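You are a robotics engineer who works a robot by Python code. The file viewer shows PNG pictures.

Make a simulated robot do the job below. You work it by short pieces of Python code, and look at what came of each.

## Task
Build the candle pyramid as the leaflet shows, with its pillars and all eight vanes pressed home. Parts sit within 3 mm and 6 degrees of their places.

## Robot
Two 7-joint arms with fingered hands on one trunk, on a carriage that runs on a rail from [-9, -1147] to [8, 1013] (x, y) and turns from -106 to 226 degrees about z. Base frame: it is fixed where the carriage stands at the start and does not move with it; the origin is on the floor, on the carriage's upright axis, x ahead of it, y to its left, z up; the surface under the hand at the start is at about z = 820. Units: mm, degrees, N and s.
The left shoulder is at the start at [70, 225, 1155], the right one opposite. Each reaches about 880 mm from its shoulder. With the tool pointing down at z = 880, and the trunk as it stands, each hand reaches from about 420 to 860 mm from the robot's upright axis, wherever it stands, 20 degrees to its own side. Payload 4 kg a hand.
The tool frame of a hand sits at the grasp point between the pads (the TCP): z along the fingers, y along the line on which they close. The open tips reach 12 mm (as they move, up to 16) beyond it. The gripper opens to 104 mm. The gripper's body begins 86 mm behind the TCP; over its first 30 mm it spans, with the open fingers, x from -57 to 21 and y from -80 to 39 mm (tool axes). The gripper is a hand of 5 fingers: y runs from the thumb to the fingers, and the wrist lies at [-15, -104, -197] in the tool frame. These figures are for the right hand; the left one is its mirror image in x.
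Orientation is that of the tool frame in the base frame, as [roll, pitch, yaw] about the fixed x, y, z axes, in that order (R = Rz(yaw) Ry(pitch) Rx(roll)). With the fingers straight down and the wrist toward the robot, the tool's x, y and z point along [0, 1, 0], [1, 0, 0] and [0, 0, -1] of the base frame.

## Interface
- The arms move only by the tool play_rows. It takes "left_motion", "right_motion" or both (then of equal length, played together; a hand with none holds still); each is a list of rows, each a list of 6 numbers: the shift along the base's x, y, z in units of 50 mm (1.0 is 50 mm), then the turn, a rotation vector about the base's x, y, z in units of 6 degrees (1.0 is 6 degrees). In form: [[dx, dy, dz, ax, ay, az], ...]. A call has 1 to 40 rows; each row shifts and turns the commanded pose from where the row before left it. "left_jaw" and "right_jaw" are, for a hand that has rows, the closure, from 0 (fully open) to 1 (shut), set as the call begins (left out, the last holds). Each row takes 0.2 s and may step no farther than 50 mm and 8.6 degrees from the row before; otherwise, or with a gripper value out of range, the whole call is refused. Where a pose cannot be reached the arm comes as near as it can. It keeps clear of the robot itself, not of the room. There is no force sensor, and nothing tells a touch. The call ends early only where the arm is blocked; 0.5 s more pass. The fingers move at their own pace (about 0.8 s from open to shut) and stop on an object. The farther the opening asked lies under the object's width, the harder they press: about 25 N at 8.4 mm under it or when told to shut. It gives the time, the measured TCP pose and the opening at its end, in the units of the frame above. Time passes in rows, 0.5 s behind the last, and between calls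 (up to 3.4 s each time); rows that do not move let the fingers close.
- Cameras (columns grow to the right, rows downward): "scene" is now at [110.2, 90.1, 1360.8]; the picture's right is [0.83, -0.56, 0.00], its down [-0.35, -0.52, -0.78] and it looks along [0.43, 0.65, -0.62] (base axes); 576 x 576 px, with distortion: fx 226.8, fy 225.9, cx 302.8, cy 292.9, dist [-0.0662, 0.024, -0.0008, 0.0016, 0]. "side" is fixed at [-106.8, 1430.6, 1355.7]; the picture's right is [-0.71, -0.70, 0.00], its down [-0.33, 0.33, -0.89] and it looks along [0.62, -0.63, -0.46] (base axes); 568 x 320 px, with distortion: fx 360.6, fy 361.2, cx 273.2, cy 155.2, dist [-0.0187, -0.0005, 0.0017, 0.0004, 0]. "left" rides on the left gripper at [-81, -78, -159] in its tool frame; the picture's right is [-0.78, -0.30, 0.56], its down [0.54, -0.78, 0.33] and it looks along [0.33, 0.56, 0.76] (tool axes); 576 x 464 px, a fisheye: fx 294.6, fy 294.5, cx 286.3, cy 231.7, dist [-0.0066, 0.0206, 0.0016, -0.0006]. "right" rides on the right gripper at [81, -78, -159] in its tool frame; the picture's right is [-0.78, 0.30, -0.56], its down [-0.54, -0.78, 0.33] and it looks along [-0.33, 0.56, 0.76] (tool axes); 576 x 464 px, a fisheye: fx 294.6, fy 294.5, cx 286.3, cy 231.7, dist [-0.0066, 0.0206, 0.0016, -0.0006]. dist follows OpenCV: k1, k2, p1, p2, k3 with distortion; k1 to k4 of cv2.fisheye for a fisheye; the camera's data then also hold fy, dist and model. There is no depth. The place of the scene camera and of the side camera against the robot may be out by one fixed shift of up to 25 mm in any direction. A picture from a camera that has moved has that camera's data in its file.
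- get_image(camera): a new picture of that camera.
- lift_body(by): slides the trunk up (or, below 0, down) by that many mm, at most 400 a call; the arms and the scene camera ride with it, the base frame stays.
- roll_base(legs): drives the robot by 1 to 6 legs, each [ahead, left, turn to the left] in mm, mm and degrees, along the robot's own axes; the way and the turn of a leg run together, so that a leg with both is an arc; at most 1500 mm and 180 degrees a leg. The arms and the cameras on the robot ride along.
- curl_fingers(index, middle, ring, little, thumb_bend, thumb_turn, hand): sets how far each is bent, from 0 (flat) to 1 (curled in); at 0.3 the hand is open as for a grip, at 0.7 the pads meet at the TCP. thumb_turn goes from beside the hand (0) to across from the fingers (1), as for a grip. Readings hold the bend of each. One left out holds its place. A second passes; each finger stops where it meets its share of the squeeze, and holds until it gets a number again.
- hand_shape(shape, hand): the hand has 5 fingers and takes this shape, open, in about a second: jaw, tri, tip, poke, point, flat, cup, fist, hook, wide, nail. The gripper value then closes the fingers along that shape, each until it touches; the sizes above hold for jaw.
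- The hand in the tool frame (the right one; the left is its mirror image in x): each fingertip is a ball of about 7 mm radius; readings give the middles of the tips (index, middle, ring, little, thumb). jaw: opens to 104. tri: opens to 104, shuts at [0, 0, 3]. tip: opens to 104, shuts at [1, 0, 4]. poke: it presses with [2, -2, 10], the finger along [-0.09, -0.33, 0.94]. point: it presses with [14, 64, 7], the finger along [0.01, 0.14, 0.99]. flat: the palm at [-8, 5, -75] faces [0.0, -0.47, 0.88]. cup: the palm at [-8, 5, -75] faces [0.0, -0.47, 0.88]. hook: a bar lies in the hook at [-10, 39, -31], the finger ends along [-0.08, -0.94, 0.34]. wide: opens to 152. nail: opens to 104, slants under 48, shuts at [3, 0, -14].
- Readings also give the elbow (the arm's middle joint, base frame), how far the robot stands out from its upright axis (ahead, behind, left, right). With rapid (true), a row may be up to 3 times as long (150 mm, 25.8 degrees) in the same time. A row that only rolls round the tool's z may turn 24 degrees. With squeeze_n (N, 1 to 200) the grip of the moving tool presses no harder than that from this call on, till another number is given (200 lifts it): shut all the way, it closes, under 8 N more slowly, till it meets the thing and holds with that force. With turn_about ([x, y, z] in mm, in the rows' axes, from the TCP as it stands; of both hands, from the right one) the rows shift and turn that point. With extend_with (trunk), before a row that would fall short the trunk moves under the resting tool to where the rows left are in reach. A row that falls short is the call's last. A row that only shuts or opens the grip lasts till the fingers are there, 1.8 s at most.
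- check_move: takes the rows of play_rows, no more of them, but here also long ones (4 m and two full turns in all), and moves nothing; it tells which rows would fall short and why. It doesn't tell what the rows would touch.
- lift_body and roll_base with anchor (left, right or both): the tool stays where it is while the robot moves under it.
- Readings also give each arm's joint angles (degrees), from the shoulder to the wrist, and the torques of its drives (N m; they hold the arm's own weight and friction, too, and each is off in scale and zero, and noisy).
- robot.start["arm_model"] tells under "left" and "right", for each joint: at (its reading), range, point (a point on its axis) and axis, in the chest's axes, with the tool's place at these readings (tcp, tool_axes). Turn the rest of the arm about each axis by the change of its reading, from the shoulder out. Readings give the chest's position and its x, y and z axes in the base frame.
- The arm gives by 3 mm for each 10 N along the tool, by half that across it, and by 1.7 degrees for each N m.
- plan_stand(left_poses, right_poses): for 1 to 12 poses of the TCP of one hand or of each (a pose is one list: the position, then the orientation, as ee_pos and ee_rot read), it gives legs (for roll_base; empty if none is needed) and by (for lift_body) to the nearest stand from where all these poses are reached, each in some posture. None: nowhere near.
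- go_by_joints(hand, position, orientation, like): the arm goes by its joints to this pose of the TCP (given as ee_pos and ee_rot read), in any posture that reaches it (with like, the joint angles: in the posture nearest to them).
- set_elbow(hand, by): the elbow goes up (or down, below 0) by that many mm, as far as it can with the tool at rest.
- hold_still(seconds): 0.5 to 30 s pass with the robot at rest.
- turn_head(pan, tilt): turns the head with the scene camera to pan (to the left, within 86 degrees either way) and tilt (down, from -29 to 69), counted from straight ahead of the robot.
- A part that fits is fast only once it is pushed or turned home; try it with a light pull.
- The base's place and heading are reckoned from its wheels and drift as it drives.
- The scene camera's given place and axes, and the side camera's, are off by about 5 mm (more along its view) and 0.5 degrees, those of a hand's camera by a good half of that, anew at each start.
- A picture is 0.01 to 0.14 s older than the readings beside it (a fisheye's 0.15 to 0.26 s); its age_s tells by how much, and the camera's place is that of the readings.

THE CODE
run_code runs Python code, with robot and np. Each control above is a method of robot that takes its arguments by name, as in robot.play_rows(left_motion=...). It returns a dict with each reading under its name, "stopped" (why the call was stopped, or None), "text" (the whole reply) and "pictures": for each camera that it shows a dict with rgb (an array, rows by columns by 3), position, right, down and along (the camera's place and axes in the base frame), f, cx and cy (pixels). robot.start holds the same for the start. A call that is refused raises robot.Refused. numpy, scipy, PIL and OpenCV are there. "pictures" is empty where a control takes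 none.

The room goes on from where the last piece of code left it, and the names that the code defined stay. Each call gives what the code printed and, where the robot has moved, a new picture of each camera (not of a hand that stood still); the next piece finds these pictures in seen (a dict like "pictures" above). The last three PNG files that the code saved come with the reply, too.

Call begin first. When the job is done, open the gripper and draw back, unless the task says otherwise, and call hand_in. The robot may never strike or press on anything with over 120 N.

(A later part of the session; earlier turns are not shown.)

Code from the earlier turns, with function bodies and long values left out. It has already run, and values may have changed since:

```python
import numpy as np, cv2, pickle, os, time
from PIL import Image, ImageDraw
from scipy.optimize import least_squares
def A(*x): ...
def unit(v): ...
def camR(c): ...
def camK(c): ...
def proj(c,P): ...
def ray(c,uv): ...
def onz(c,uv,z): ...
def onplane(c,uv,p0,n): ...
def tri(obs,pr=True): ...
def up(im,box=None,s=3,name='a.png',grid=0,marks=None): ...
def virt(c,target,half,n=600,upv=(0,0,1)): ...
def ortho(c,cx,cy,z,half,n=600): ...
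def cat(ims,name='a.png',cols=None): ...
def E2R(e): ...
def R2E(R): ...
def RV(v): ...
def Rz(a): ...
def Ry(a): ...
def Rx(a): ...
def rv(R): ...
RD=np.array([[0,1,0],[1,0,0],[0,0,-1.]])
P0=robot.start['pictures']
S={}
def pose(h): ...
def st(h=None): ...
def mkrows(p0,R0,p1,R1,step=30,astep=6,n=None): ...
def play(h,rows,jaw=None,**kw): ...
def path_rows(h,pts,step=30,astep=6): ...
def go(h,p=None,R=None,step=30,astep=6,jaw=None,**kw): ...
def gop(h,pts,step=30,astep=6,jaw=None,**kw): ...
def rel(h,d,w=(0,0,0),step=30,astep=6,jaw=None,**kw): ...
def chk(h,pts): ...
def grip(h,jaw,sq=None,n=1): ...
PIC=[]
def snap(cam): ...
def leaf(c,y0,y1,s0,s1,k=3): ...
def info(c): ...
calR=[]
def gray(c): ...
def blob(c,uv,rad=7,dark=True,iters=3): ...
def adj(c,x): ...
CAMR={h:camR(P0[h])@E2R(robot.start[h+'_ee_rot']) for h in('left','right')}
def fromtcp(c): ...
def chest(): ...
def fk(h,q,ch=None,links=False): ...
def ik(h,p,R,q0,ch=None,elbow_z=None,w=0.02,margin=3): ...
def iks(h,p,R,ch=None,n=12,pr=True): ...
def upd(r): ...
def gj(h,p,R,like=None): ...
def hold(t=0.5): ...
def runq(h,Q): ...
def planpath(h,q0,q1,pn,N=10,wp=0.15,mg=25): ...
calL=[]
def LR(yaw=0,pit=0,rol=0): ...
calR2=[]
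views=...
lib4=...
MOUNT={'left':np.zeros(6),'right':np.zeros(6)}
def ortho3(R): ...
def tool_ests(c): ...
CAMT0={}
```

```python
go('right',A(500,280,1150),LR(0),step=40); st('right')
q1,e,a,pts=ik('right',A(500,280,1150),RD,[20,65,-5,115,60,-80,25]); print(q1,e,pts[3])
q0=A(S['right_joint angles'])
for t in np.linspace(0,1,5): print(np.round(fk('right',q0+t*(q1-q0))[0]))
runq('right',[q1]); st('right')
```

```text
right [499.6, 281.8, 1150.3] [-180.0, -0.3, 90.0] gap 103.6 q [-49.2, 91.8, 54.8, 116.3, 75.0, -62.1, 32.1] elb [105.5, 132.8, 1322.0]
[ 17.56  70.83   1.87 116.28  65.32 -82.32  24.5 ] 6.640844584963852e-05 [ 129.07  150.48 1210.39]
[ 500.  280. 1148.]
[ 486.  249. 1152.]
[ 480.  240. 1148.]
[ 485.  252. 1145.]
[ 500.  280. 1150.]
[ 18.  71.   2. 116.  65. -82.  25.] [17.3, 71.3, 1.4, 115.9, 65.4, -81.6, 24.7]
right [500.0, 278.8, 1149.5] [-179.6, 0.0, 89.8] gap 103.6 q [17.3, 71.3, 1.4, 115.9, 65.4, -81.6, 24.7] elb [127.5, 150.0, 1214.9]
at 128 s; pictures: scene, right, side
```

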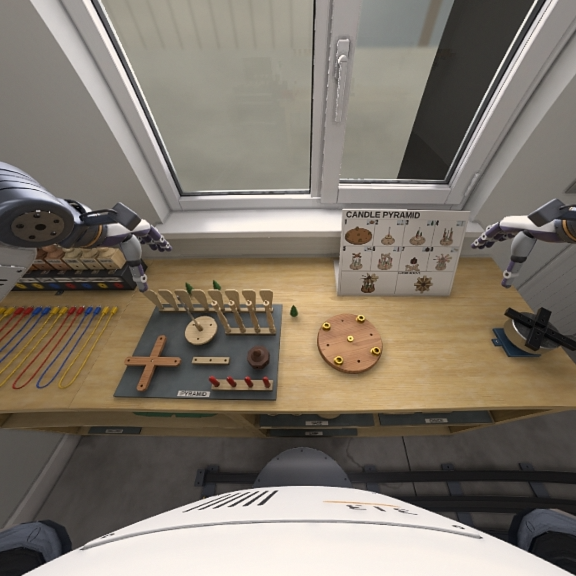

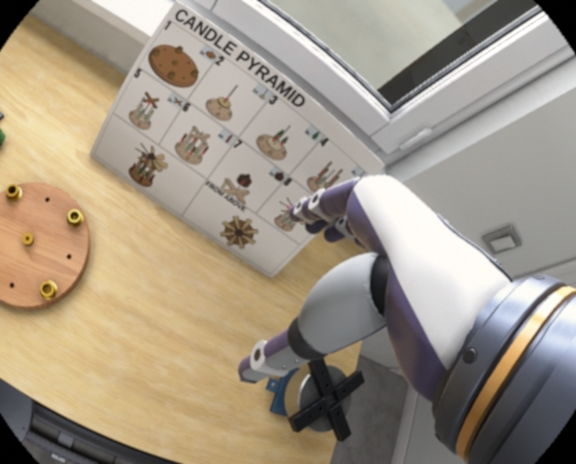

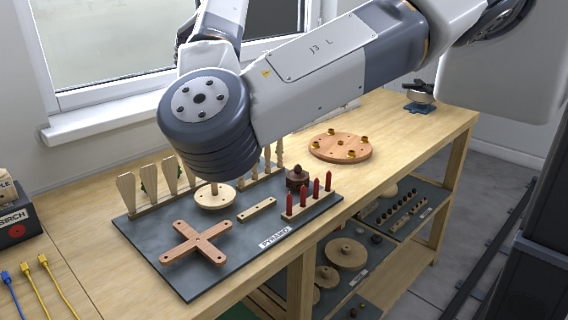

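```python
lib4=r'''
def ortho3(R):
    u,_,vt=np.linalg.svd(R); return u@vt
def tool_ests(c):
    h=c['cam']; s=c['S']
    p1=A(s[h+'_ee_pos']); R1=E2R(s[h+'_ee_rot'])
    R2=camR(c).T@CAMR[h]; p2=c['position']-R2@CAMT0[h]
    p3,R3=fk(h,s[h+'_joint angles'],(A(s['chest position']),ortho3(np.array(s['chest axes']).T)))
    return (p1,R1),(p2,R2),(p3+A(.3,-.3,-.3),R3)
def toolpose(c):
    if 'tp' not in c:
        E=tool_ests(c)
        c['tp']=(0.37*E[0][0]+0.33*E[1][0]+0.3*E[2][0],ortho3(sum(e[1] for e in E)))
    return c['tp']
def mkcam(c,p,R,m=None):
    h=c['cam']; m=MOUNT[h] if m is None else m
    d={k:c[k] for k in('f','fy','cx','cy','dist','model','rgb','cam','id') if k in c}
    if 'g' in c: d['g']=c['g']
    d['position']=p+R@(CAMT0[h]+m[:3])
    d['right'],d['down'],d['along']=RV(m[3:6])@CAMR[h]@R.T
    d['p']=p; d['R']=R
    return d
def cam(c):
    """calibrated camera"""
    if 'ref' in c: return c['ref']
    return mkcam(c,*toolpose(c))
'''
open('lib4.py','w').write(lib4); exec(lib4)
MOUNT={'left':np.zeros(6),'right':np.zeros(6)}
# hand masks from the variance over views
def handmask(views):
    G=np.array([cv2.GaussianBlur(np.asarray(c['rgb']).astype(np.float32),(0,0),2) for c in views])
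    return G
polyR=np.array([(280,205),(355,165),(400,170),(510,270),(576,270),(576,464),(425,464),(420,400),(375,345),(235,395),(230,355),(295,310),(320,250),(285,230)])
MASK={}
for h in('left','right'):
    m=np.full((464,576),255,np.uint8); pl=polyR.copy()
    if h=='left': pl[:,0]=573-pl[:,0]
    cv2.fillPoly(m,[pl.astype(np.int32)],0)
    Y,X=np.mgrid[:464,:576]; m[np.hypot(X-286,Y-232)>305]=0
    MASK[h]=cv2.erode(m,np.ones((7,7),np.uint8))
sift=cv2.SIFT_create(nfeatures=2500,contrastThreshold=0.012,enable_precise_upscale=True) if 'enable_precise_upscale' in (cv2.SIFT_create.__doc__ or '') else cv2.SIFT_create(nfeatures=2500,contrastThreshold=0.012)
print(cv2.__version__, 'enable_precise_upscale' in (cv2.SIFT_create.__doc__ or ''))
def feats(c):
    if 'kp' not in c:
        g=cv2.cvtColor(np.asarray(c['rgb']).astype(np.uint8),cv2.COLOR_RGB2GRAY)
        k,d=sift.detectAndCompute(g,MASK[c['cam']]); d=np.sqrt(d/(d.sum(1,keepdims=True)+1e-6))
        c['kp']=np.array([x.pt for x in k]); c['de']=d.astype(np.float32); c['ks']=np.array([x.size for x in k])
    return c['kp'],c['de']
V=calL+calR2
for c in V: feats(c)
print([len(c['kp']) for c in V])
bf=cv2.BFMatcher()
def matchpair(a,b,tol):
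    ms=bf.knnMatch(a['de'],b['de'],k=2); ms=[m for m,n in ms if m.distance<0.75*n.distance]
    if not ms: return np.zeros((0,2),int)
    I=np.array([(m.queryIdx,m.trainIdx) for m in ms]); ca,cb=cam(a),cam(b)
    r1=ray(ca,a['kp'][I[:,0]]); r2=ray(cb,b['kp'][I[:,1]]); t=cb['position']-ca['position']
    n=np.cross(r1,unit(t)); n/=np.linalg.norm(n,axis=1)[:,None]
    return I[np.abs((n*r2).sum(1))*295<tol]
def tracks(V,tol):
    par={}
    def find(x):
        while par.setdefault(x,x)!=x: x=par[x]
        return x
    for i in range(len(V)):
        for j in range(i+1,len(V)):
            for a,b in matchpair(V[i],V[j],tol):
                par[find((i,tuple(np.round(V[i]['kp'][a],2))))]=find((j,tuple(np.round(V[j]['kp'][b],2))))
    G={}
    for x in list(par): G.setdefault(find(x),[]).append(x)
    return [g for g in G.values() if len(g)>=3 and len(set(x[0] for x in g))==len(g)]
TR=tracks(V,7); print(len(TR),sum(len(t) for t in TR))
```

```text
4.12.0 True
[1018, 914, 700, 803, 932, 1115, 1457, 1613, 1497, 1781, 1669, 1329, 1742, 1142, 1343, 1345, 1427, 1099, 1157]
1198 6168
at 128 s; pictures: none, as the robot has not moved
```

```python
import scipy.sparse as sp, scipy.sparse.linalg as spl
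def tri_lin(obs):
    M=np.zeros((3,3));b=np.zeros(3)
    for c,uv in obs:
        r=ray(c,uv);Q=np.eye(3)-np.outer(r,r);M+=Q;b+=Q@c['position']
    return np.linalg.solve(M+1e-9*np.eye(3),b),np.linalg.eigvalsh(M)[0]
def BA(V,TR,W=None,fitmount=True,iters=12,sp_=0.4,sr=0.045,fitK=False):
    cams=[cam(c) for c in V]; X=[];T=[];WW=[]
    for k,t in enumerate(TR):
        P,ev=tri_lin([(cams[i],A(u)) for i,u in t])
        e=max(np.linalg.norm(proj(cams[i],P)-u) for i,u in t)
        if (ev>0.005 and e<12 and np.linalg.norm(P-cams[t[0][0]]['position'])>150) or (W is not None and W[k]>1): X.append(P);T.append(t);WW.append(1 if W is None else W[k])
    X=np.array(X); nv=len(V); D=np.zeros((nv,6)); M={h:MOUNT[h].copy() for h in MOUNT}
    vi=np.array([i for t in T for i,u in t]); pi=np.array([k for k,t in enumerate(T) for _ in t]); U=np.array([u for t in T for i,u in t]); w0=np.array(WW)[pi]
    def pr(i,d,m,P):
        p,R=toolpose(V[i]); return proj(mkcam(V[i],p+d[:3],RV(d[3:])@R,m),P)
    N=12+6*nv+3*len(X)
    for it in range(iters):
        rows=[];cols=[];vals=[];rr=[];n=0;E=np.zeros((len(U),2))
        for i in range(nv):
            s=np.where(vi==i)[0]
            if not len(s): continue
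            h=V[i]['cam']; P=X[pi[s]]; u=pr(i,D[i],M[h],P); e=u-U[s]; E[s]=e
            w=w0[s]/0.5/np.sqrt(1+(e**2).sum(1)/(max(0.5,4/(it+1)))**2)
            idx=n+np.arange(2*len(s)).reshape(-1,2); n+=2*len(s); rr.append((e*w[:,None]).ravel())
            def add(J,col): rows.append(idx.ravel()); cols.append(np.repeat(col,2) if np.ndim(col) else np.full(idx.size,col)); vals.append((J*w[:,None]).ravel())
            for k in range(6):
                d=np.zeros(6);d[k]=1e-3
                add((pr(i,D[i]+d,M[h],P)-u)/1e-3,12+6*i+k)
                if fitmount: add((pr(i,D[i],M[h]+d,P)-u)/1e-3,(0 if h=='left' else 6)+k)
            for k in range(3):
                d=np.zeros(3);d[k]=1e-3; add((pr(i,D[i],M[h],P+d)-u)/1e-3,12+6*nv+3*pi[s]+k)
        J=sp.csr_matrix((np.concatenate(vals),(np.concatenate(rows),np.concatenate(cols))),shape=(n,N)); r=np.concatenate(rr)
        pw=np.r_[np.tile([1/5]*3+[1/1.]*3,2),np.tile([1/sp_]*3+[1/sr]*3,nv),np.full(3*len(X),1e-3)]**2
        x0=np.r_[M['left']*fitmount,M['right']*fitmount,D.ravel(),np.zeros(X.size)]
        H=(J.T@J+sp.diags(pw)).tocsc(); lu=spl.splu(H,permc_spec='MMD_AT_PLUS_A'); dx=-lu.solve(J.T@r+pw*x0)
        M['left']+=dx[:6];M['right']+=dx[6:12];D+=dx[12:12+6*nv].reshape(-1,6);X+=dx[12+6*nv:].reshape(-1,3)
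    sd=np.sqrt([lu.solve(np.eye(1,N,k).ravel())[k] for k in range(12)])
    print('med err',np.median(np.linalg.norm(E,axis=1)),'n',len(X)); print('L',M['left'],'sd',sd[:6]); print('R',M['right'],'sd',sd[6:]); print('D std',D.std(0))
    return M,D,X,T,E,pi
# holes
Hh=np.array([[548.8,558.3,840],[495.4,471.8,840],[408.6,525.5,840],[462.3,611.9,840],[478.9,541.9,849]])
def holetracks(V,Hs,off=0,rad=9):
    out=[]
    for j,P in enumerate(Hs):
        t=[]
        for i,c in enumerate(V):
            u0=proj(cam(c),P)
            if not(10<u0[0]<566 and 10<u0[1]<454) or MASK[c['cam']][int(u0[1]),int(u0[0])]==0: continue
            u,q=blob(c,u0,rad); 
            if u is None: continue
            u,q=blob(c,u,6)
            if u is not None and q>0.6: t.append((i+off,tuple(u)))
        out.append(t)
    return out
for c in calR: feats(c)
TR0=tracks(calR,7); VV=V+calR
TRall=TR+[[(i+len(V),u) for i,u in t] for t in TR0]
t0=time.time(); M,D,X,T,E,pi=BA(VV,TRall); print(time.time()-t0)
MOUNT.update(M)
HT=holetracks(V,Hh[:4]); print([len(t) for t in HT])
for t in HT: tri([(cam(V[i]),A(u)) for i,u in t])
```

```text
med err 0.20454847787387398 n 1981
L [ 4.23 -1.44  6.61 -0.13 -0.15  0.04] sd [0.32 0.35 0.55 0.04 0.03 0.03]
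R [-0.24  0.17  1.63  0.18 -0.32 -0.06] sd [0.27 0.26 0.53 0.03 0.03 0.03]
D std [0.42 0.33 0.37 0.03 0.02 0.03]
7.857863187789917
[13, 13, 13, 13]
tri [549.05 557.96 840.57] res [ 0.32 -0.42  0.42  0.5  -0.08  0.76  0.2  -0.17 -0.42 -0.73 -0.05  0.04 -0.35  0.19  0.27 -0.18  0.39 -0.27 -0.22  0.15  0.08  0.32 -0.24 -0.49  0.03  0.56]
tri [495.14 471.75 841.14] res [ 0.28 -0.6   0.53  0.49  0.    0.72  0.17 -0.13 -0.59 -0.9   0.   -0.07 -0.58 -0.06  0.28  0.   -0.24  0.32 -0.11  0.09 -0.35 -0.57  0.04  0.47  0.44  0.04]
tri [408.88 525.21 841.17] res [ 0.56  0.34 -0.1   0.76 -0.09 -0.26 -0.06 -0.93 -0.06 -0.2  -0.36 -0.17  0.06  0.3   0.45 -0.3  -0.59  0.3  -0.27  0.01 -0.29 -0.61  0.05  0.65  0.45  0.03]
tri [462.57 611.52 840.36] res [ 0.26 -0.46  0.4   0.43 -0.21  0.73 -0.09 -0.89 -0.09 -0.03 -0.17  0.08 -0.01 -0.23  0.34 -0.16 -0.57  0.12 -0.08  0.4  -0.23 -0.49 -0.07  0.76  0.5   0.04]
at 128 s; pictures: none, as the robot has not moved
```

```python
HT=holetracks(V,Hh[:4])
M,D,X,T,E,pi=BA(VV,HT+TRall,W=[3]*4+[1]*len(TRall)); MOUNT.update(M)
for i,c in enumerate(VV):
    p,R=toolpose(c); c['ref']=mkcam(c,p+D[i,:3],RV(D[i,3:])@R)
HOLE=X[:4].copy(); print(HOLE,HOLE.mean(0),np.linalg.norm(HOLE-HOLE.mean(0),axis=1))
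def sphere_outline(c,P,r,n=24):
    v=unit(P-c['position']); a=unit(np.cross(v,[0.3,0.2,1])); b=np.cross(v,a); t=np.linspace(0,2*np.pi,n,endpoint=False)
    return proj(c,P+r*(np.outer(np.cos(t),a)+np.outer(np.sin(t),b)))
ims=[]
for c in(calL[7],calR2[1]):
    k=cam(c); h=c['cam']; tips=A(c['S'][h+'_fingertips'])@k['R'].T+k['p']
    mk=np.vstack([sphere_outline(k,t,7) for t in tips])
    x0=200 if h=='left' else 220
    ims.append(up(c,(x0,170,x0+150,400),4,None,marks=mk))
cat(ims,'a.png')
# landmark db (current stand only)
LM=[]
for k,t in enumerate(T):
    if k>=4 and t[0][0]<len(V):
        e=np.linalg.norm(E[pi==k],axis=1)
        if e.max()<1.0: LM.append((X[k],t))
print(len(LM)); XX=np.array([l[0] for l in LM]); m=(XX[:,0]>290)&(XX[:,0]<640)&(XX[:,1]<720)&(XX[:,1]>150)&(XX[:,2]<830); print(m.sum(),np.median(XX[m,2]))
```

```text
med err 0.20321394638143328 n 1986
L [ 4.23 -1.47  6.63 -0.13 -0.15  0.04] sd [0.32 0.35 0.55 0.04 0.03 0.03]
R [-0.24  0.17  1.63  0.18 -0.32 -0.06] sd [0.27 0.26 0.53 0.03 0.03 0.03]
D std [0.42 0.33 0.37 0.03 0.02 0.03]
[[549.31 557.93 840.26]
 [495.52 471.4  840.28]
 [409.03 525.04 840.08]
 [462.73 611.59 840.06]] [479.15 541.49 840.17] [72.06 71.98 72.02 71.99]
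779
96 820.2239031917372
at 128 s; pictures: a.png
```

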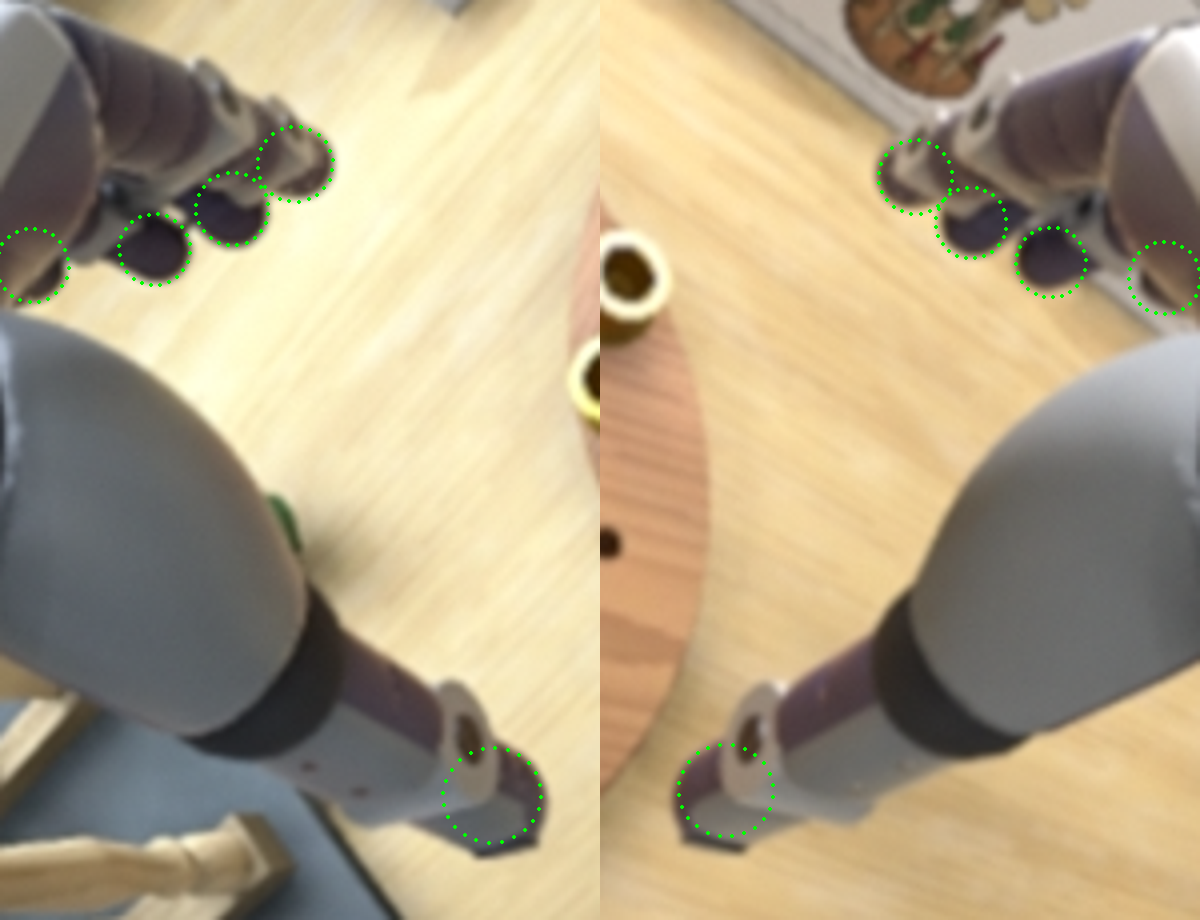

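```python
from scipy.spatial import cKDTree
def lmdesc(V,t):
    out=[]
    for i,u in t:
        c=V[i]; j=np.where(np.abs(c['kp']-u).max(1)<0.011)[0]; out+=list(c['de'][j])
    return np.array(out)
LMX=np.array([l[0] for l in LM]); LMD=[lmdesc(VV,l[1]) for l in LM]
def loc(c,pr=True,sp_=0.45,sr=0.045,rad=2.5):
    c.pop('ref',None); kp,de=feats(c); k=cam(c); p,R=toolpose(c)
    u=proj(k,LMX); tr=cKDTree(kp); P=[];U=[]
    for j,nb in enumerate(tr.query_ball_point(u,rad)):
        if not nb: continue
        d=np.linalg.norm(de[nb][:,None]-LMD[j][None],axis=2).min(1); b=d.argmin()
        if d[b]<0.5: P.append(LMX[j]);U.append(kp[nb[b]])
    if len(P)<6:
        if pr: print('loc: few',len(P))
        c['ref']=k; return k
    P=np.array(P);U=np.array(U); w=np.ones(len(P)); x=np.zeros(6)
    f=lambda x:proj(mkcam(c,p+x[:3],RV(x[3:])@R),P)-U
    for it in range(5):
        x=least_squares(lambda x:np.r_[(f(x)*w[:,None]/0.5).ravel(),x[:3]/sp_,x[3:]/sr],x).x
        e=np.linalg.norm(f(x),axis=1); w=1/np.sqrt(1+(e/0.5)**2)
    c['ref']=mkcam(c,p+x[:3],RV(x[3:])@R)
    if pr: print('loc',c['id'],c['cam'],len(P),'med %.2f'%np.median(e),x)
    return c['ref']
def look(h,pr=False):
    c=snap(h); return loc(c,pr)
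def vgrid(k,target,half,n=500,marks=None,step=50,upv=(0,0,1)):
    v=virt(k,target,half,n,upv); I=up(v,None,1,None,grid=step,marks=None if marks is None else proj(v,marks)); return v,I
VS={}
def views(ks,target,half,n=400,marks=None,name='a.png',cols=3,step=50):
    ims=[]; VS.clear()
    for i,k in enumerate(ks):
        v,I=vgrid(k,target,half,n,marks,step); VS[i]=v; ims.append(I)
    cat(ims,name,min(cols,len(ims)))
def vis(target,cs):
    out=[]
    for c in cs:
        k=cam(c); u=proj(k,target)
        if 0<u[0]<575 and 0<u[1]<463 and MASK[c['cam']][int(u[1]),int(u[0])]: out.append(k); 
    return out
for k in vis(A(510,1010,940),V): print(k['id'],k['position'])
views(vis(A(510,1010,940),V),A(512,1012,935),125,400)
```

```text
21 [ 442.15 1151.31 1250.63]
22 [ 502.36 1105.58 1254.75]
23 [ 603.16 1014.37 1265.51]
24 [ 526.02  838.88 1243.69]
25 [ 402.57  973.42 1254.72]
26 [ 296.78  922.87 1221.3 ]
39 [ 395.01  635.88 1187.19]
at 128 s; pictures: a.png
```

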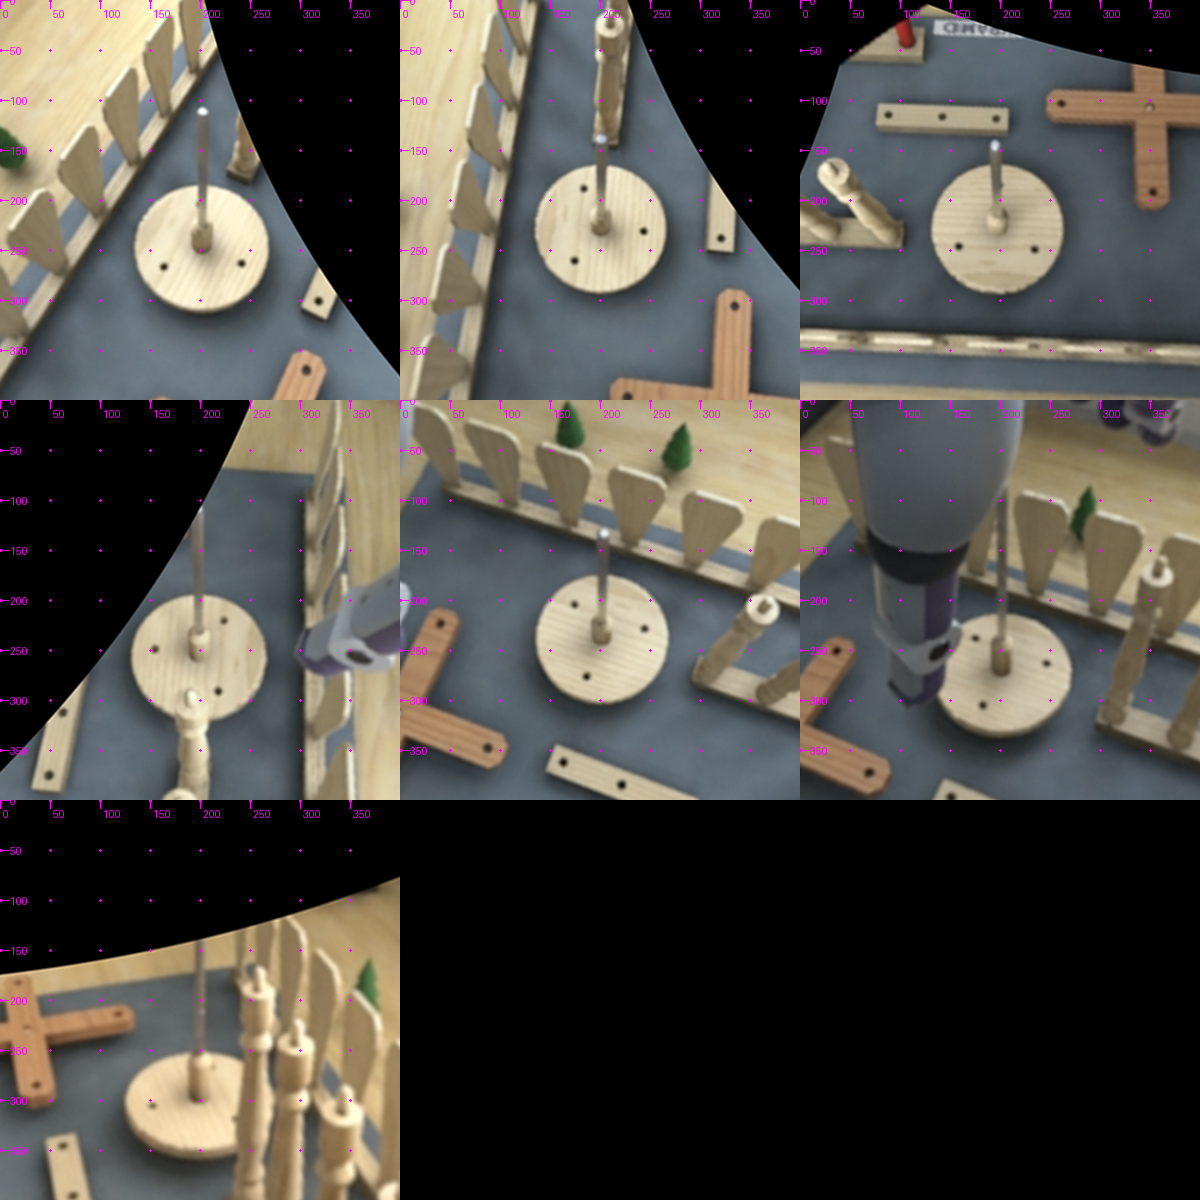

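```python
top=tri([(VS[0],(202.5,111.5)),(VS[1],(201,138)),(VS[2],(195,145)),(VS[4],(204,133))])
d1=tri([(VS[0],(241.5,263)),(VS[1],(243.5,231)),(VS[3],(154.5,249)),(VS[4],(186.5,276)),(VS[6],(152.5,305))])
d2=tri([(VS[0],(163.5,266.5)),(VS[1],(174.5,260.5)),(VS[2],(234.5,249)),(VS[3],(223.5,220.5)),(VS[4],(174.5,204.5))])
d3=tri([(VS[1],(183.5,188.5)),(VS[2],(158.5,246)),(VS[3],(218,291)),(VS[4],(244.5,228.5)),(VS[5],(247,263))])
print((d1+d2+d3)/3,np.linalg.norm(d1-(d1+d2+d3)/3))
def refhole(P,ks,rad=5,pr=True):
    ob=[]
    for k in ks:
        u0=proj(k,P)
        if not(8<u0[0]<568 and 8<u0[1]<456) or not MASK[k['cam']][int(u0[1]),int(u0[0])]: continue
        u,q=blob(k,u0,rad)
        if u is not None and q>0.45 and np.linalg.norm(u-u0)<3.5: ob.append((k,u))
    if len(ob)<2: print('few'); return None
    Q=tri(ob,False); e=np.array([np.linalg.norm(proj(k,Q)-u) for k,u in ob])
    if e.max()>0.8 and (e<max(0.8,np.median(e)+1e-6)).sum()>=2:
        ob=[o for o,x in zip(ob,e) if x<max(0.8,np.median(e)+1e-6)]; Q=tri(ob,False); e=np.array([np.linalg.norm(proj(k,Q)-u) for k,u in ob])
    if pr: print(Q,len(ob),e)
    return Q
KS=[cam(c) for c in V]
DH=np.array([refhole(d,KS[:6]) for d in(d1,d2,d3)]); print(DH.mean(0))
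cr=tri([(VS[1],(334,306)),(VS[2],(261,103.5)),(VS[4],(88,348))]); cr2=tri([(VS[2],(352.5,191.5)),(VS[4],(40,223)),(VS[5],(37,250.5))])
cr=refhole(cr,KS[:6]);cr2=refhole(cr2,KS[:6])
cc_=A(cr[0],cr2[1],cr[2]); cr3=refhole(2*cc_-cr,KS[:6]); cr4=refhole(2*cc_-cr2,KS[:6])
tr1=tri([(VS[0],(318.5,301)),(VS[1],(321,238)),(VS[2],(196,118.5)),(VS[4],(163,362))])
p1=tri([(VS[1],(212,18)),(VS[2],(30,166)),(VS[3],(190,291)),(VS[4],(368,202)),(VS[5],(360,163)),(VS[6],(259,169))])
views([KS[i] for i in(4,5,6,17,18)]+[P0['side']],A(512,860,920),130,400)
```

```text
tri [ 511.57 1009.89 1027.66] res [-0.21 -0.85 -0.09  0.27 -0.04  0.19 -0.52  0.66]
tri [ 478.45 1010.66  858.14] res [-0.46 -0.45 -0.04 -0.39 -0.06 -0.47 -0.4  -0.07 -0.38  0.52]
tri [ 528.32 1038.65  856.99] res [-0.04  0.01 -0.22 -0.06 -0.23 -0.22  0.02  0.2  -0.42 -0.08]
tri [527.81 981.4  857.72] res [-0.13 -0.45 -0.14 -0.01  0.06  0.06 -0.19 -0.23 -0.45  0.26]
[ 511.53 1010.23  857.62] 33.08427729546867
[ 478.52 1010.77  857.7 ] 5 [0.14 0.09 0.03 0.11 0.12]
[ 528.38 1038.64  857.32] 5 [0.13 0.03 0.17 0.15 0.06]
[527.76 981.54 857.79] 5 [0.02 0.11 0.06 0.03 0.11]
[ 511.55 1010.32  857.6 ]
tri [ 406.98 1059.57  853.67] res [-0.02 -0.27 -0.05  0.2  -0.35  0.07]
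tri [ 480.39 1130.62  854.92] res [ 0.16  0.05  0.44  0.24 -0.29 -0.17]
[ 407.   1059.71  854.98] 5 [0.18 0.07 0.13 0.14 0.15]
[ 480.22 1130.8   854.76] 5 [0.11 0.06 0.2  0.12 0.13]
[ 409.12 1203.7   855.03] 4 [0.1  0.05 0.07 0.15]
[ 335.82 1132.73  854.54] 2 [0.09 0.1 ]
tri [ 416.11 1006.49  841.88] res [-0.36 -0.13 -0.07  0.03 -0.11 -0.16 -0.16  0.27]
tri [ 514.8   926.35 1002.92] res [-1.58 -3.11 -0.06 -1.14  0.28  0.98 -2.26 -0.23 -1.22 -2.14 -1.52  2.55]
at 128 s; pictures: a.png
```

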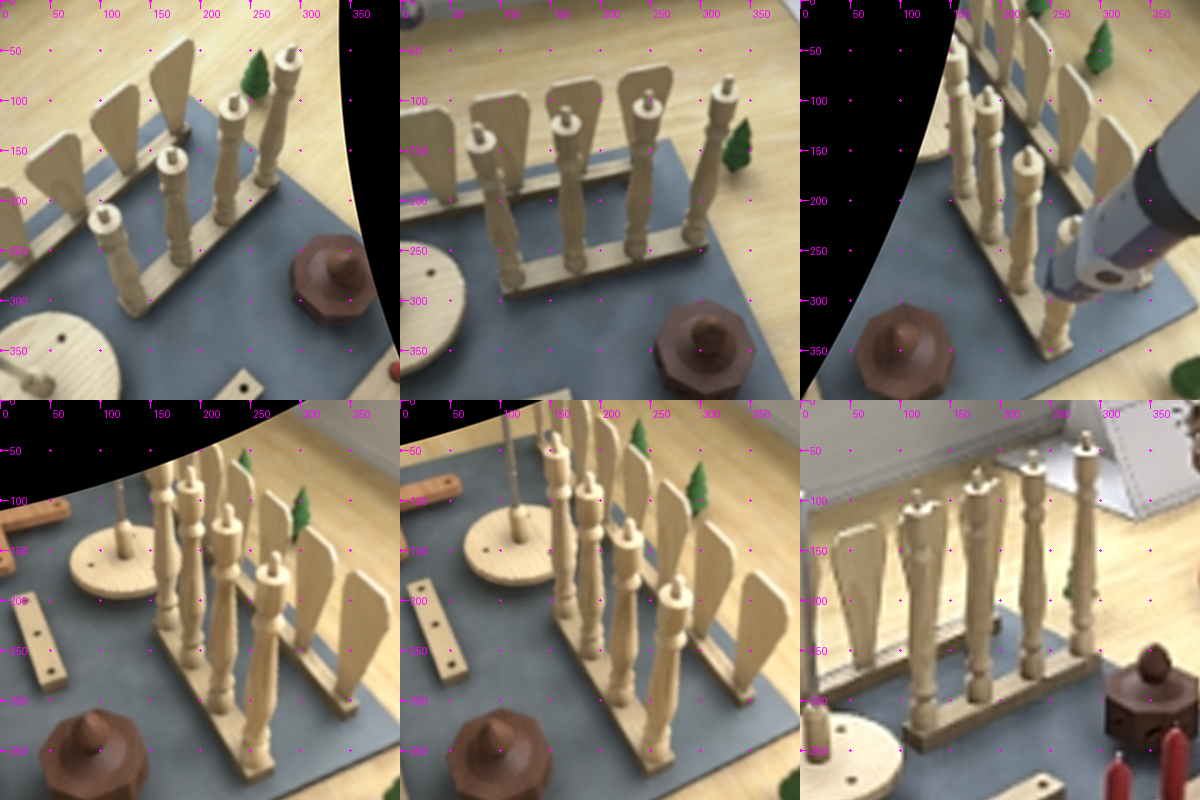

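```python
SH={}
ims=[]
for shp in('tri','tip','nail','jaw'):
    upd(robot.hand_shape(shape=shp,hand='left')); SH[shp]=[]
    for j in(0.4,0.6,0.75,0.85,0.93,1.0):
        grip('left',j,sq=5)
        SH[shp].append((j,S['left_finger_gap'],A(S['left_fingertips']),S['left_bend']))
        print(shp,j,S['left_finger_gap'],S['left_fingertips'],S['left_bend'])
        if j==0.85: c=snap('left'); ims.append(up(c,(130,150,400,400),2.2,None))
    grip('left',0)
cat(ims,'a.png',2)
```

```text
tri 0.4 61.6 [[-9.2, 38.3, 4.3], [8.7, 37.9, 3.8], [24.8, -6.7, -55.1], [36.1, -8.4, -61.8], [0.0, -39.3, 2.6]] [0.46, 0.46, 0.95, 0.96, 0.46, 1.0]
tri 0.6 40.6 [[-8.2, 27.0, 2.6], [9.5, 25.9, 2.7], [24.0, -7.0, -56.7], [35.3, -8.3, -63.2], [0.4, -26.0, 1.4]] [0.55, 0.56, 0.96, 0.97, 0.55, 1.0]
tri 0.75 28.4 [[-9.1, 20.1, 4.0], [8.7, 20.1, 3.7], [25.1, -7.4, -54.6], [36.7, -8.4, -62.3], [0.3, -19.5, 2.0]] [0.6, 0.6, 0.95, 0.96, 0.59, 1.0]
tri 0.85 17.4 [[-8.6, 14.2, 2.1], [9.8, 13.4, 2.7], [25.1, -7.2, -57.0], [35.7, -7.7, -62.4], [0.9, -13.5, 1.5]] [0.65, 0.66, 0.96, 0.97, 0.63, 1.0]
tri 0.93 6.0 [[-8.8, 10.0, 4.1], [8.0, 10.0, 3.5], [24.7, -7.0, -56.2], [36.2, -8.2, -63.0], [-0.6, -11.3, 2.7]] [0.68, 0.68, 0.96, 0.96, 0.68, 1.0]
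tri 1.0 0.0 [[-7.4, 4.5, 4.2], [7.8, 3.6, 4.7], [25.1, -6.6, -58.9], [35.9, -8.2, -65.2], [-0.1, -4.4, 1.2]] [0.7, 0.71, 0.97, 0.98, 0.7, 1.0]
tip 0.4 62.4 [[0.2, 38.5, 4.2], [9.2, -3.5, -46.4], [24.8, -7.0, -55.0], [36.9, -8.4, -61.6], [-0.6, -39.1, 3.4]] [0.46, 0.93, 0.95, 0.96, 0.46, 1.0]
tip 0.6 39.5 [[-0.5, 26.9, 3.5], [9.2, -3.5, -46.4], [24.8, -7.0, -55.0], [36.2, -7.9, -62.5], [0.7, -27.8, 3.5]] [0.54, 0.93, 0.95, 0.96, 0.54, 1.0]
tip 0.75 25.9 [[-0.7, 16.7, 2.5], [9.2, -4.4, -47.6], [24.9, -6.8, -55.5], [37.4, -7.9, -61.9], [-0.3, -18.5, 2.8]] [0.62, 0.94, 0.95, 0.97, 0.6, 1.0]
tip 0.85 14.9 [[-0.9, 13.8, 3.6], [8.8, -4.0, -46.8], [25.2, -7.0, -54.8], [36.0, -8.1, -62.1], [0.1, -15.4, 3.3]] [0.64, 0.93, 0.95, 0.96, 0.65, 1.0]
tip 0.93 6.3 [[-0.6, 10.6, 3.6], [9.5, -3.5, -48.2], [25.0, -6.9, -56.2], [36.4, -8.0, -61.9], [-0.9, -11.0, 3.4]] [0.66, 0.93, 0.95, 0.96, 0.68, 1.0]
tip 1.0 0.0 [[-0.9, 4.5, 3.4], [8.1, -4.2, -50.9], [25.4, -7.5, -58.8], [36.2, -8.1, -64.4], [0.1, -5.4, 2.9]] [0.69, 0.95, 0.97, 0.98, 0.7, 1.0]
nail 0.4 64.8 [[0.3, 37.4, 1.0], [9.2, -3.4, -48.0], [24.9, -7.7, -57.1], [35.9, -7.9, -62.9], [0.9, -34.4, -3.9]] [0.48, 0.94, 0.96, 0.97, 0.41, 1.0]
nail 0.6 41.7 [[-1.7, 28.8, -12.9], [9.8, -4.0, -46.9], [25.8, -5.9, -55.9], [35.7, -8.3, -62.2], [-1.7, -27.5, -15.6]] [0.63, 0.93, 0.95, 0.96, 0.41, 1.0]
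nail 0.75 26.1 [[-2.0, 19.0, -14.1], [8.6, -3.5, -48.9], [25.8, -5.9, -55.9], [35.7, -8.3, -62.2], [-2.1, -21.3, -14.5]] [0.71, 0.94, 0.96, 0.97, 0.5, 1.0]
nail 0.85 15.8 [[-2.6, 13.9, -13.4], [8.6, -3.5, -48.9], [25.8, -5.9, -55.9], [36.9, -8.1, -61.4], [-2.9, -16.1, -16.3]] [0.73, 0.93, 0.95, 0.96, 0.5, 1.0]
nail 0.93 8.5 [[-3.2, 10.4, -12.8], [8.6, -3.5, -48.9], [25.8, -5.9, -55.9], [36.0, -8.2, -62.3], [-2.9, -12.0, -15.1]] [0.74, 0.93, 0.95, 0.96, 0.5, 1.0]
nail 1.0 0.0 [[-3.7, 4.8, -13.0], [8.0, -4.0, -47.9], [25.8, -5.9, -55.9], [36.9, -7.5, -62.4], [-1.6, -5.9, -14.3]] [0.76, 0.93, 0.95, 0.96, 0.51, 1.0]
jaw 0.4 62.6 [[-5.9, 39.6, 4.3], [11.1, 38.3, 3.8], [27.7, 40.0, 0.7], [42.4, 40.0, -11.3], [-0.3, -39.2, 3.4]] [0.46, 0.46, 0.46, 0.46, 0.46, 1.0]
jaw 0.6 40.9 [[-6.3, 28.0, 3.5], [11.1, 27.7, 3.8], [27.4, 28.9, 0.0], [42.2, 31.5, -12.0], [0.1, -28.5, 2.9]] [0.54, 0.54, 0.54, 0.54, 0.55, 1.0]
jaw 0.75 25.0 [[-6.2, 18.8, 3.9], [10.8, 20.2, 3.8], [27.2, 21.2, -0.1], [42.4, 21.9, -12.3], [0.4, -20.3, 2.9]] [0.61, 0.6, 0.6, 0.6, 0.6, 1.0]
jaw 0.85 16.8 [[-5.8, 12.5, 3.3], [11.2, 13.8, 3.9], [26.9, 14.5, 0.1], [42.3, 18.1, -12.1], [0.2, -13.6, 2.4]] [0.66, 0.65, 0.64, 0.64, 0.63, 1.0]
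jaw 0.93 7.0 [[-5.7, 11.2, 4.8], [10.9, 11.1, 3.3], [26.6, 12.1, 0.4], [42.8, 14.4, -12.9], [0.0, -10.9, 2.9]] [0.67, 0.67, 0.67, 0.67, 0.68, 1.0]
jaw 1.0 0.2 [[-6.6, 5.7, 3.5], [10.6, 3.9, 2.1], [27.1, 4.2, 1.2], [43.4, 6.2, -12.1], [-0.6, -4.6, 1.6]] [0.7, 0.71, 0.71, 0.71, 0.7, 1.0]
at 179 s; pictures: scene, left, side, a.png
```

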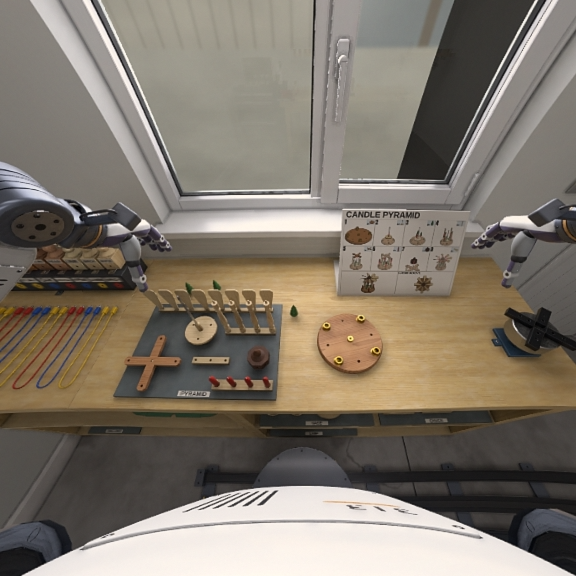

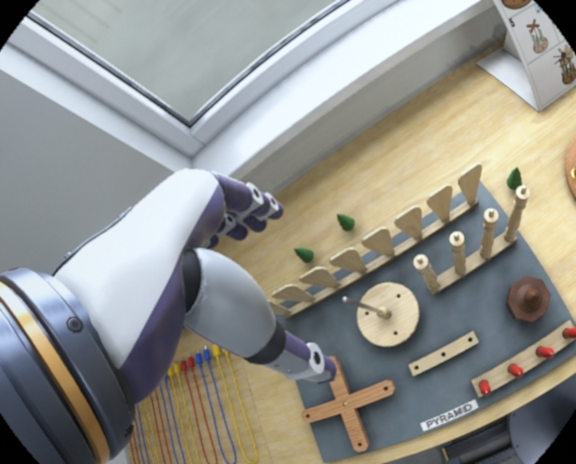

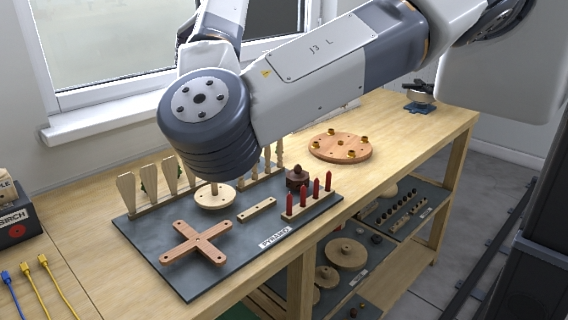

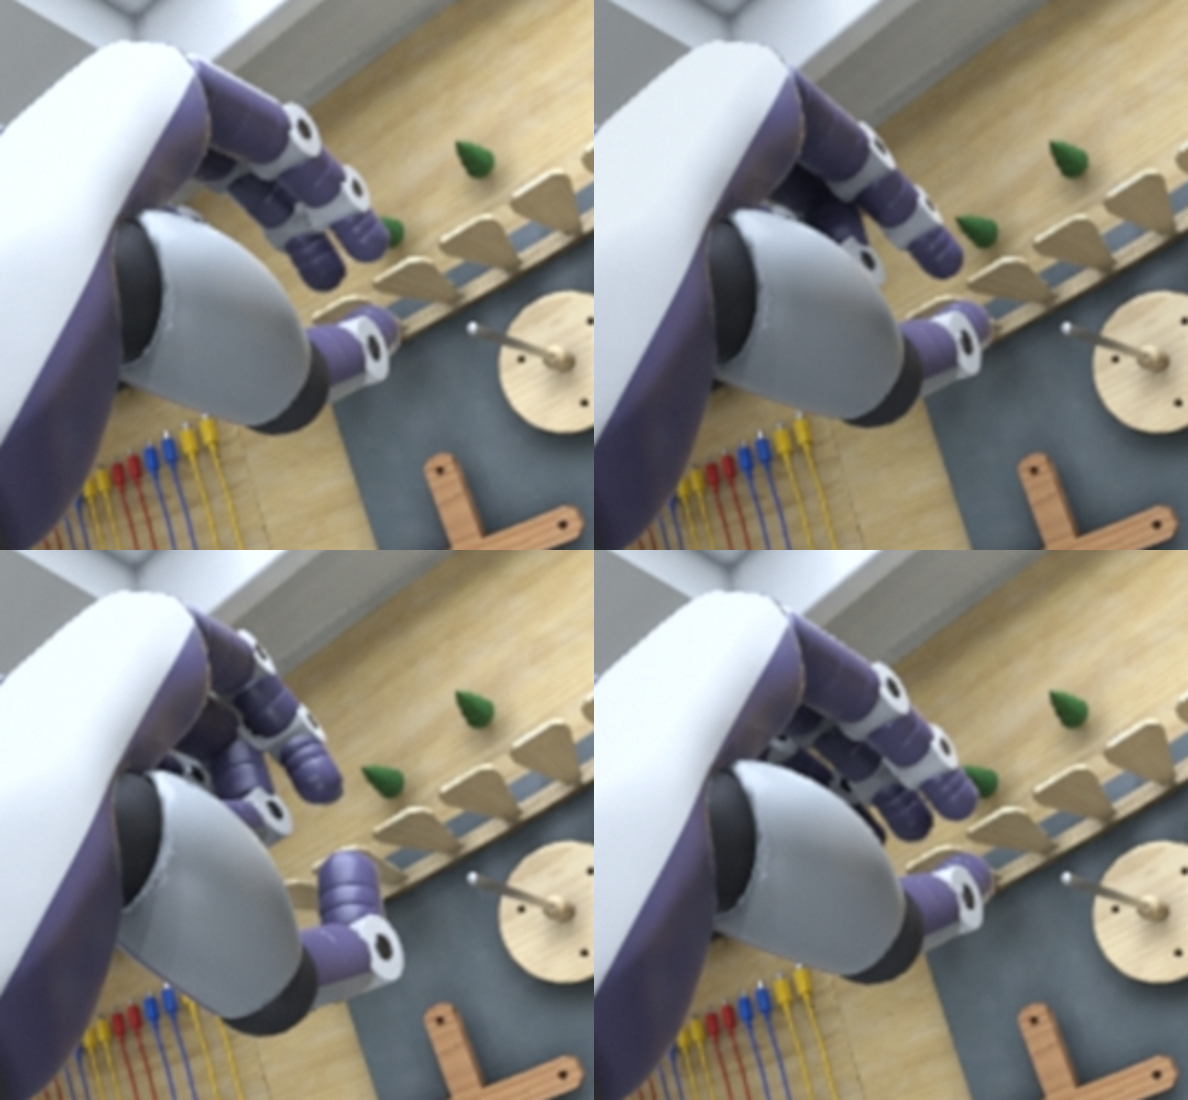

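```python
pl=[[(0,(103,210.5)),(1,(79,126)),(3,(161,52))],[(0,(170,150)),(1,(166,109)),(2,(190,88.5)),(3,(190,70)),(4,(190,75))],[(0,(234,97)),(1,(249,92)),(2,(229,148)),(3,(227,107)),(4,(231,121))],[(0,(293,47)),(1,(328,77)),(3,(275,154)),(4,(279,178))]]
for o in pl: tri([(VS[i],u) for i,u in o])
tC=tri([(VS[0],(261,49)),(VS[1],(348,118))]); 
tB=tri([(VS[3],(303,86)),(VS[4],(299,62)),(VS[2],(303,20))])
ims=[Image.fromarray(ortho(KS[i],600,975,z,250,1000)).crop((0,380,1000,620)) for i,z in((1,947),(2,947),(3,947),(4,947))]
cat(ims,'a.png',1)
views([KS[i] for i in(3,4,5,6,17,18)],A(380,840,870),110,400,name='b.png')
```

```text
tri [517.67 923.77 997.3 ] res [-1.06 -0.85  1.96  5.23  2.55 -4.5 ]
tri [ 515.25  878.22 1003.39] res [ 0.07 -0.96 -1.08 -0.05 -0.88  1.07  0.63 -0.37 -0.33  0.24]
tri [ 514.24  831.66 1003.91] res [-0.62 -1.81 -0.65  0.51  0.5   0.78  0.42 -0.08 -2.07  0.18]
tri [ 513.53  784.64 1004.08] res [-1.65 -1.41  0.69 -0.25 -0.54  0.56 -1.04  0.34]
tri [582.07 714.45 884.94] res [ 0.21 -0.44 -0.34  0.33]
tri [ 694.88 1005.01  885.83] res [-0.95  0.3   0.23 -0.38  0.65  0.1 ]
at 179 s; pictures: a.png, b.png
```

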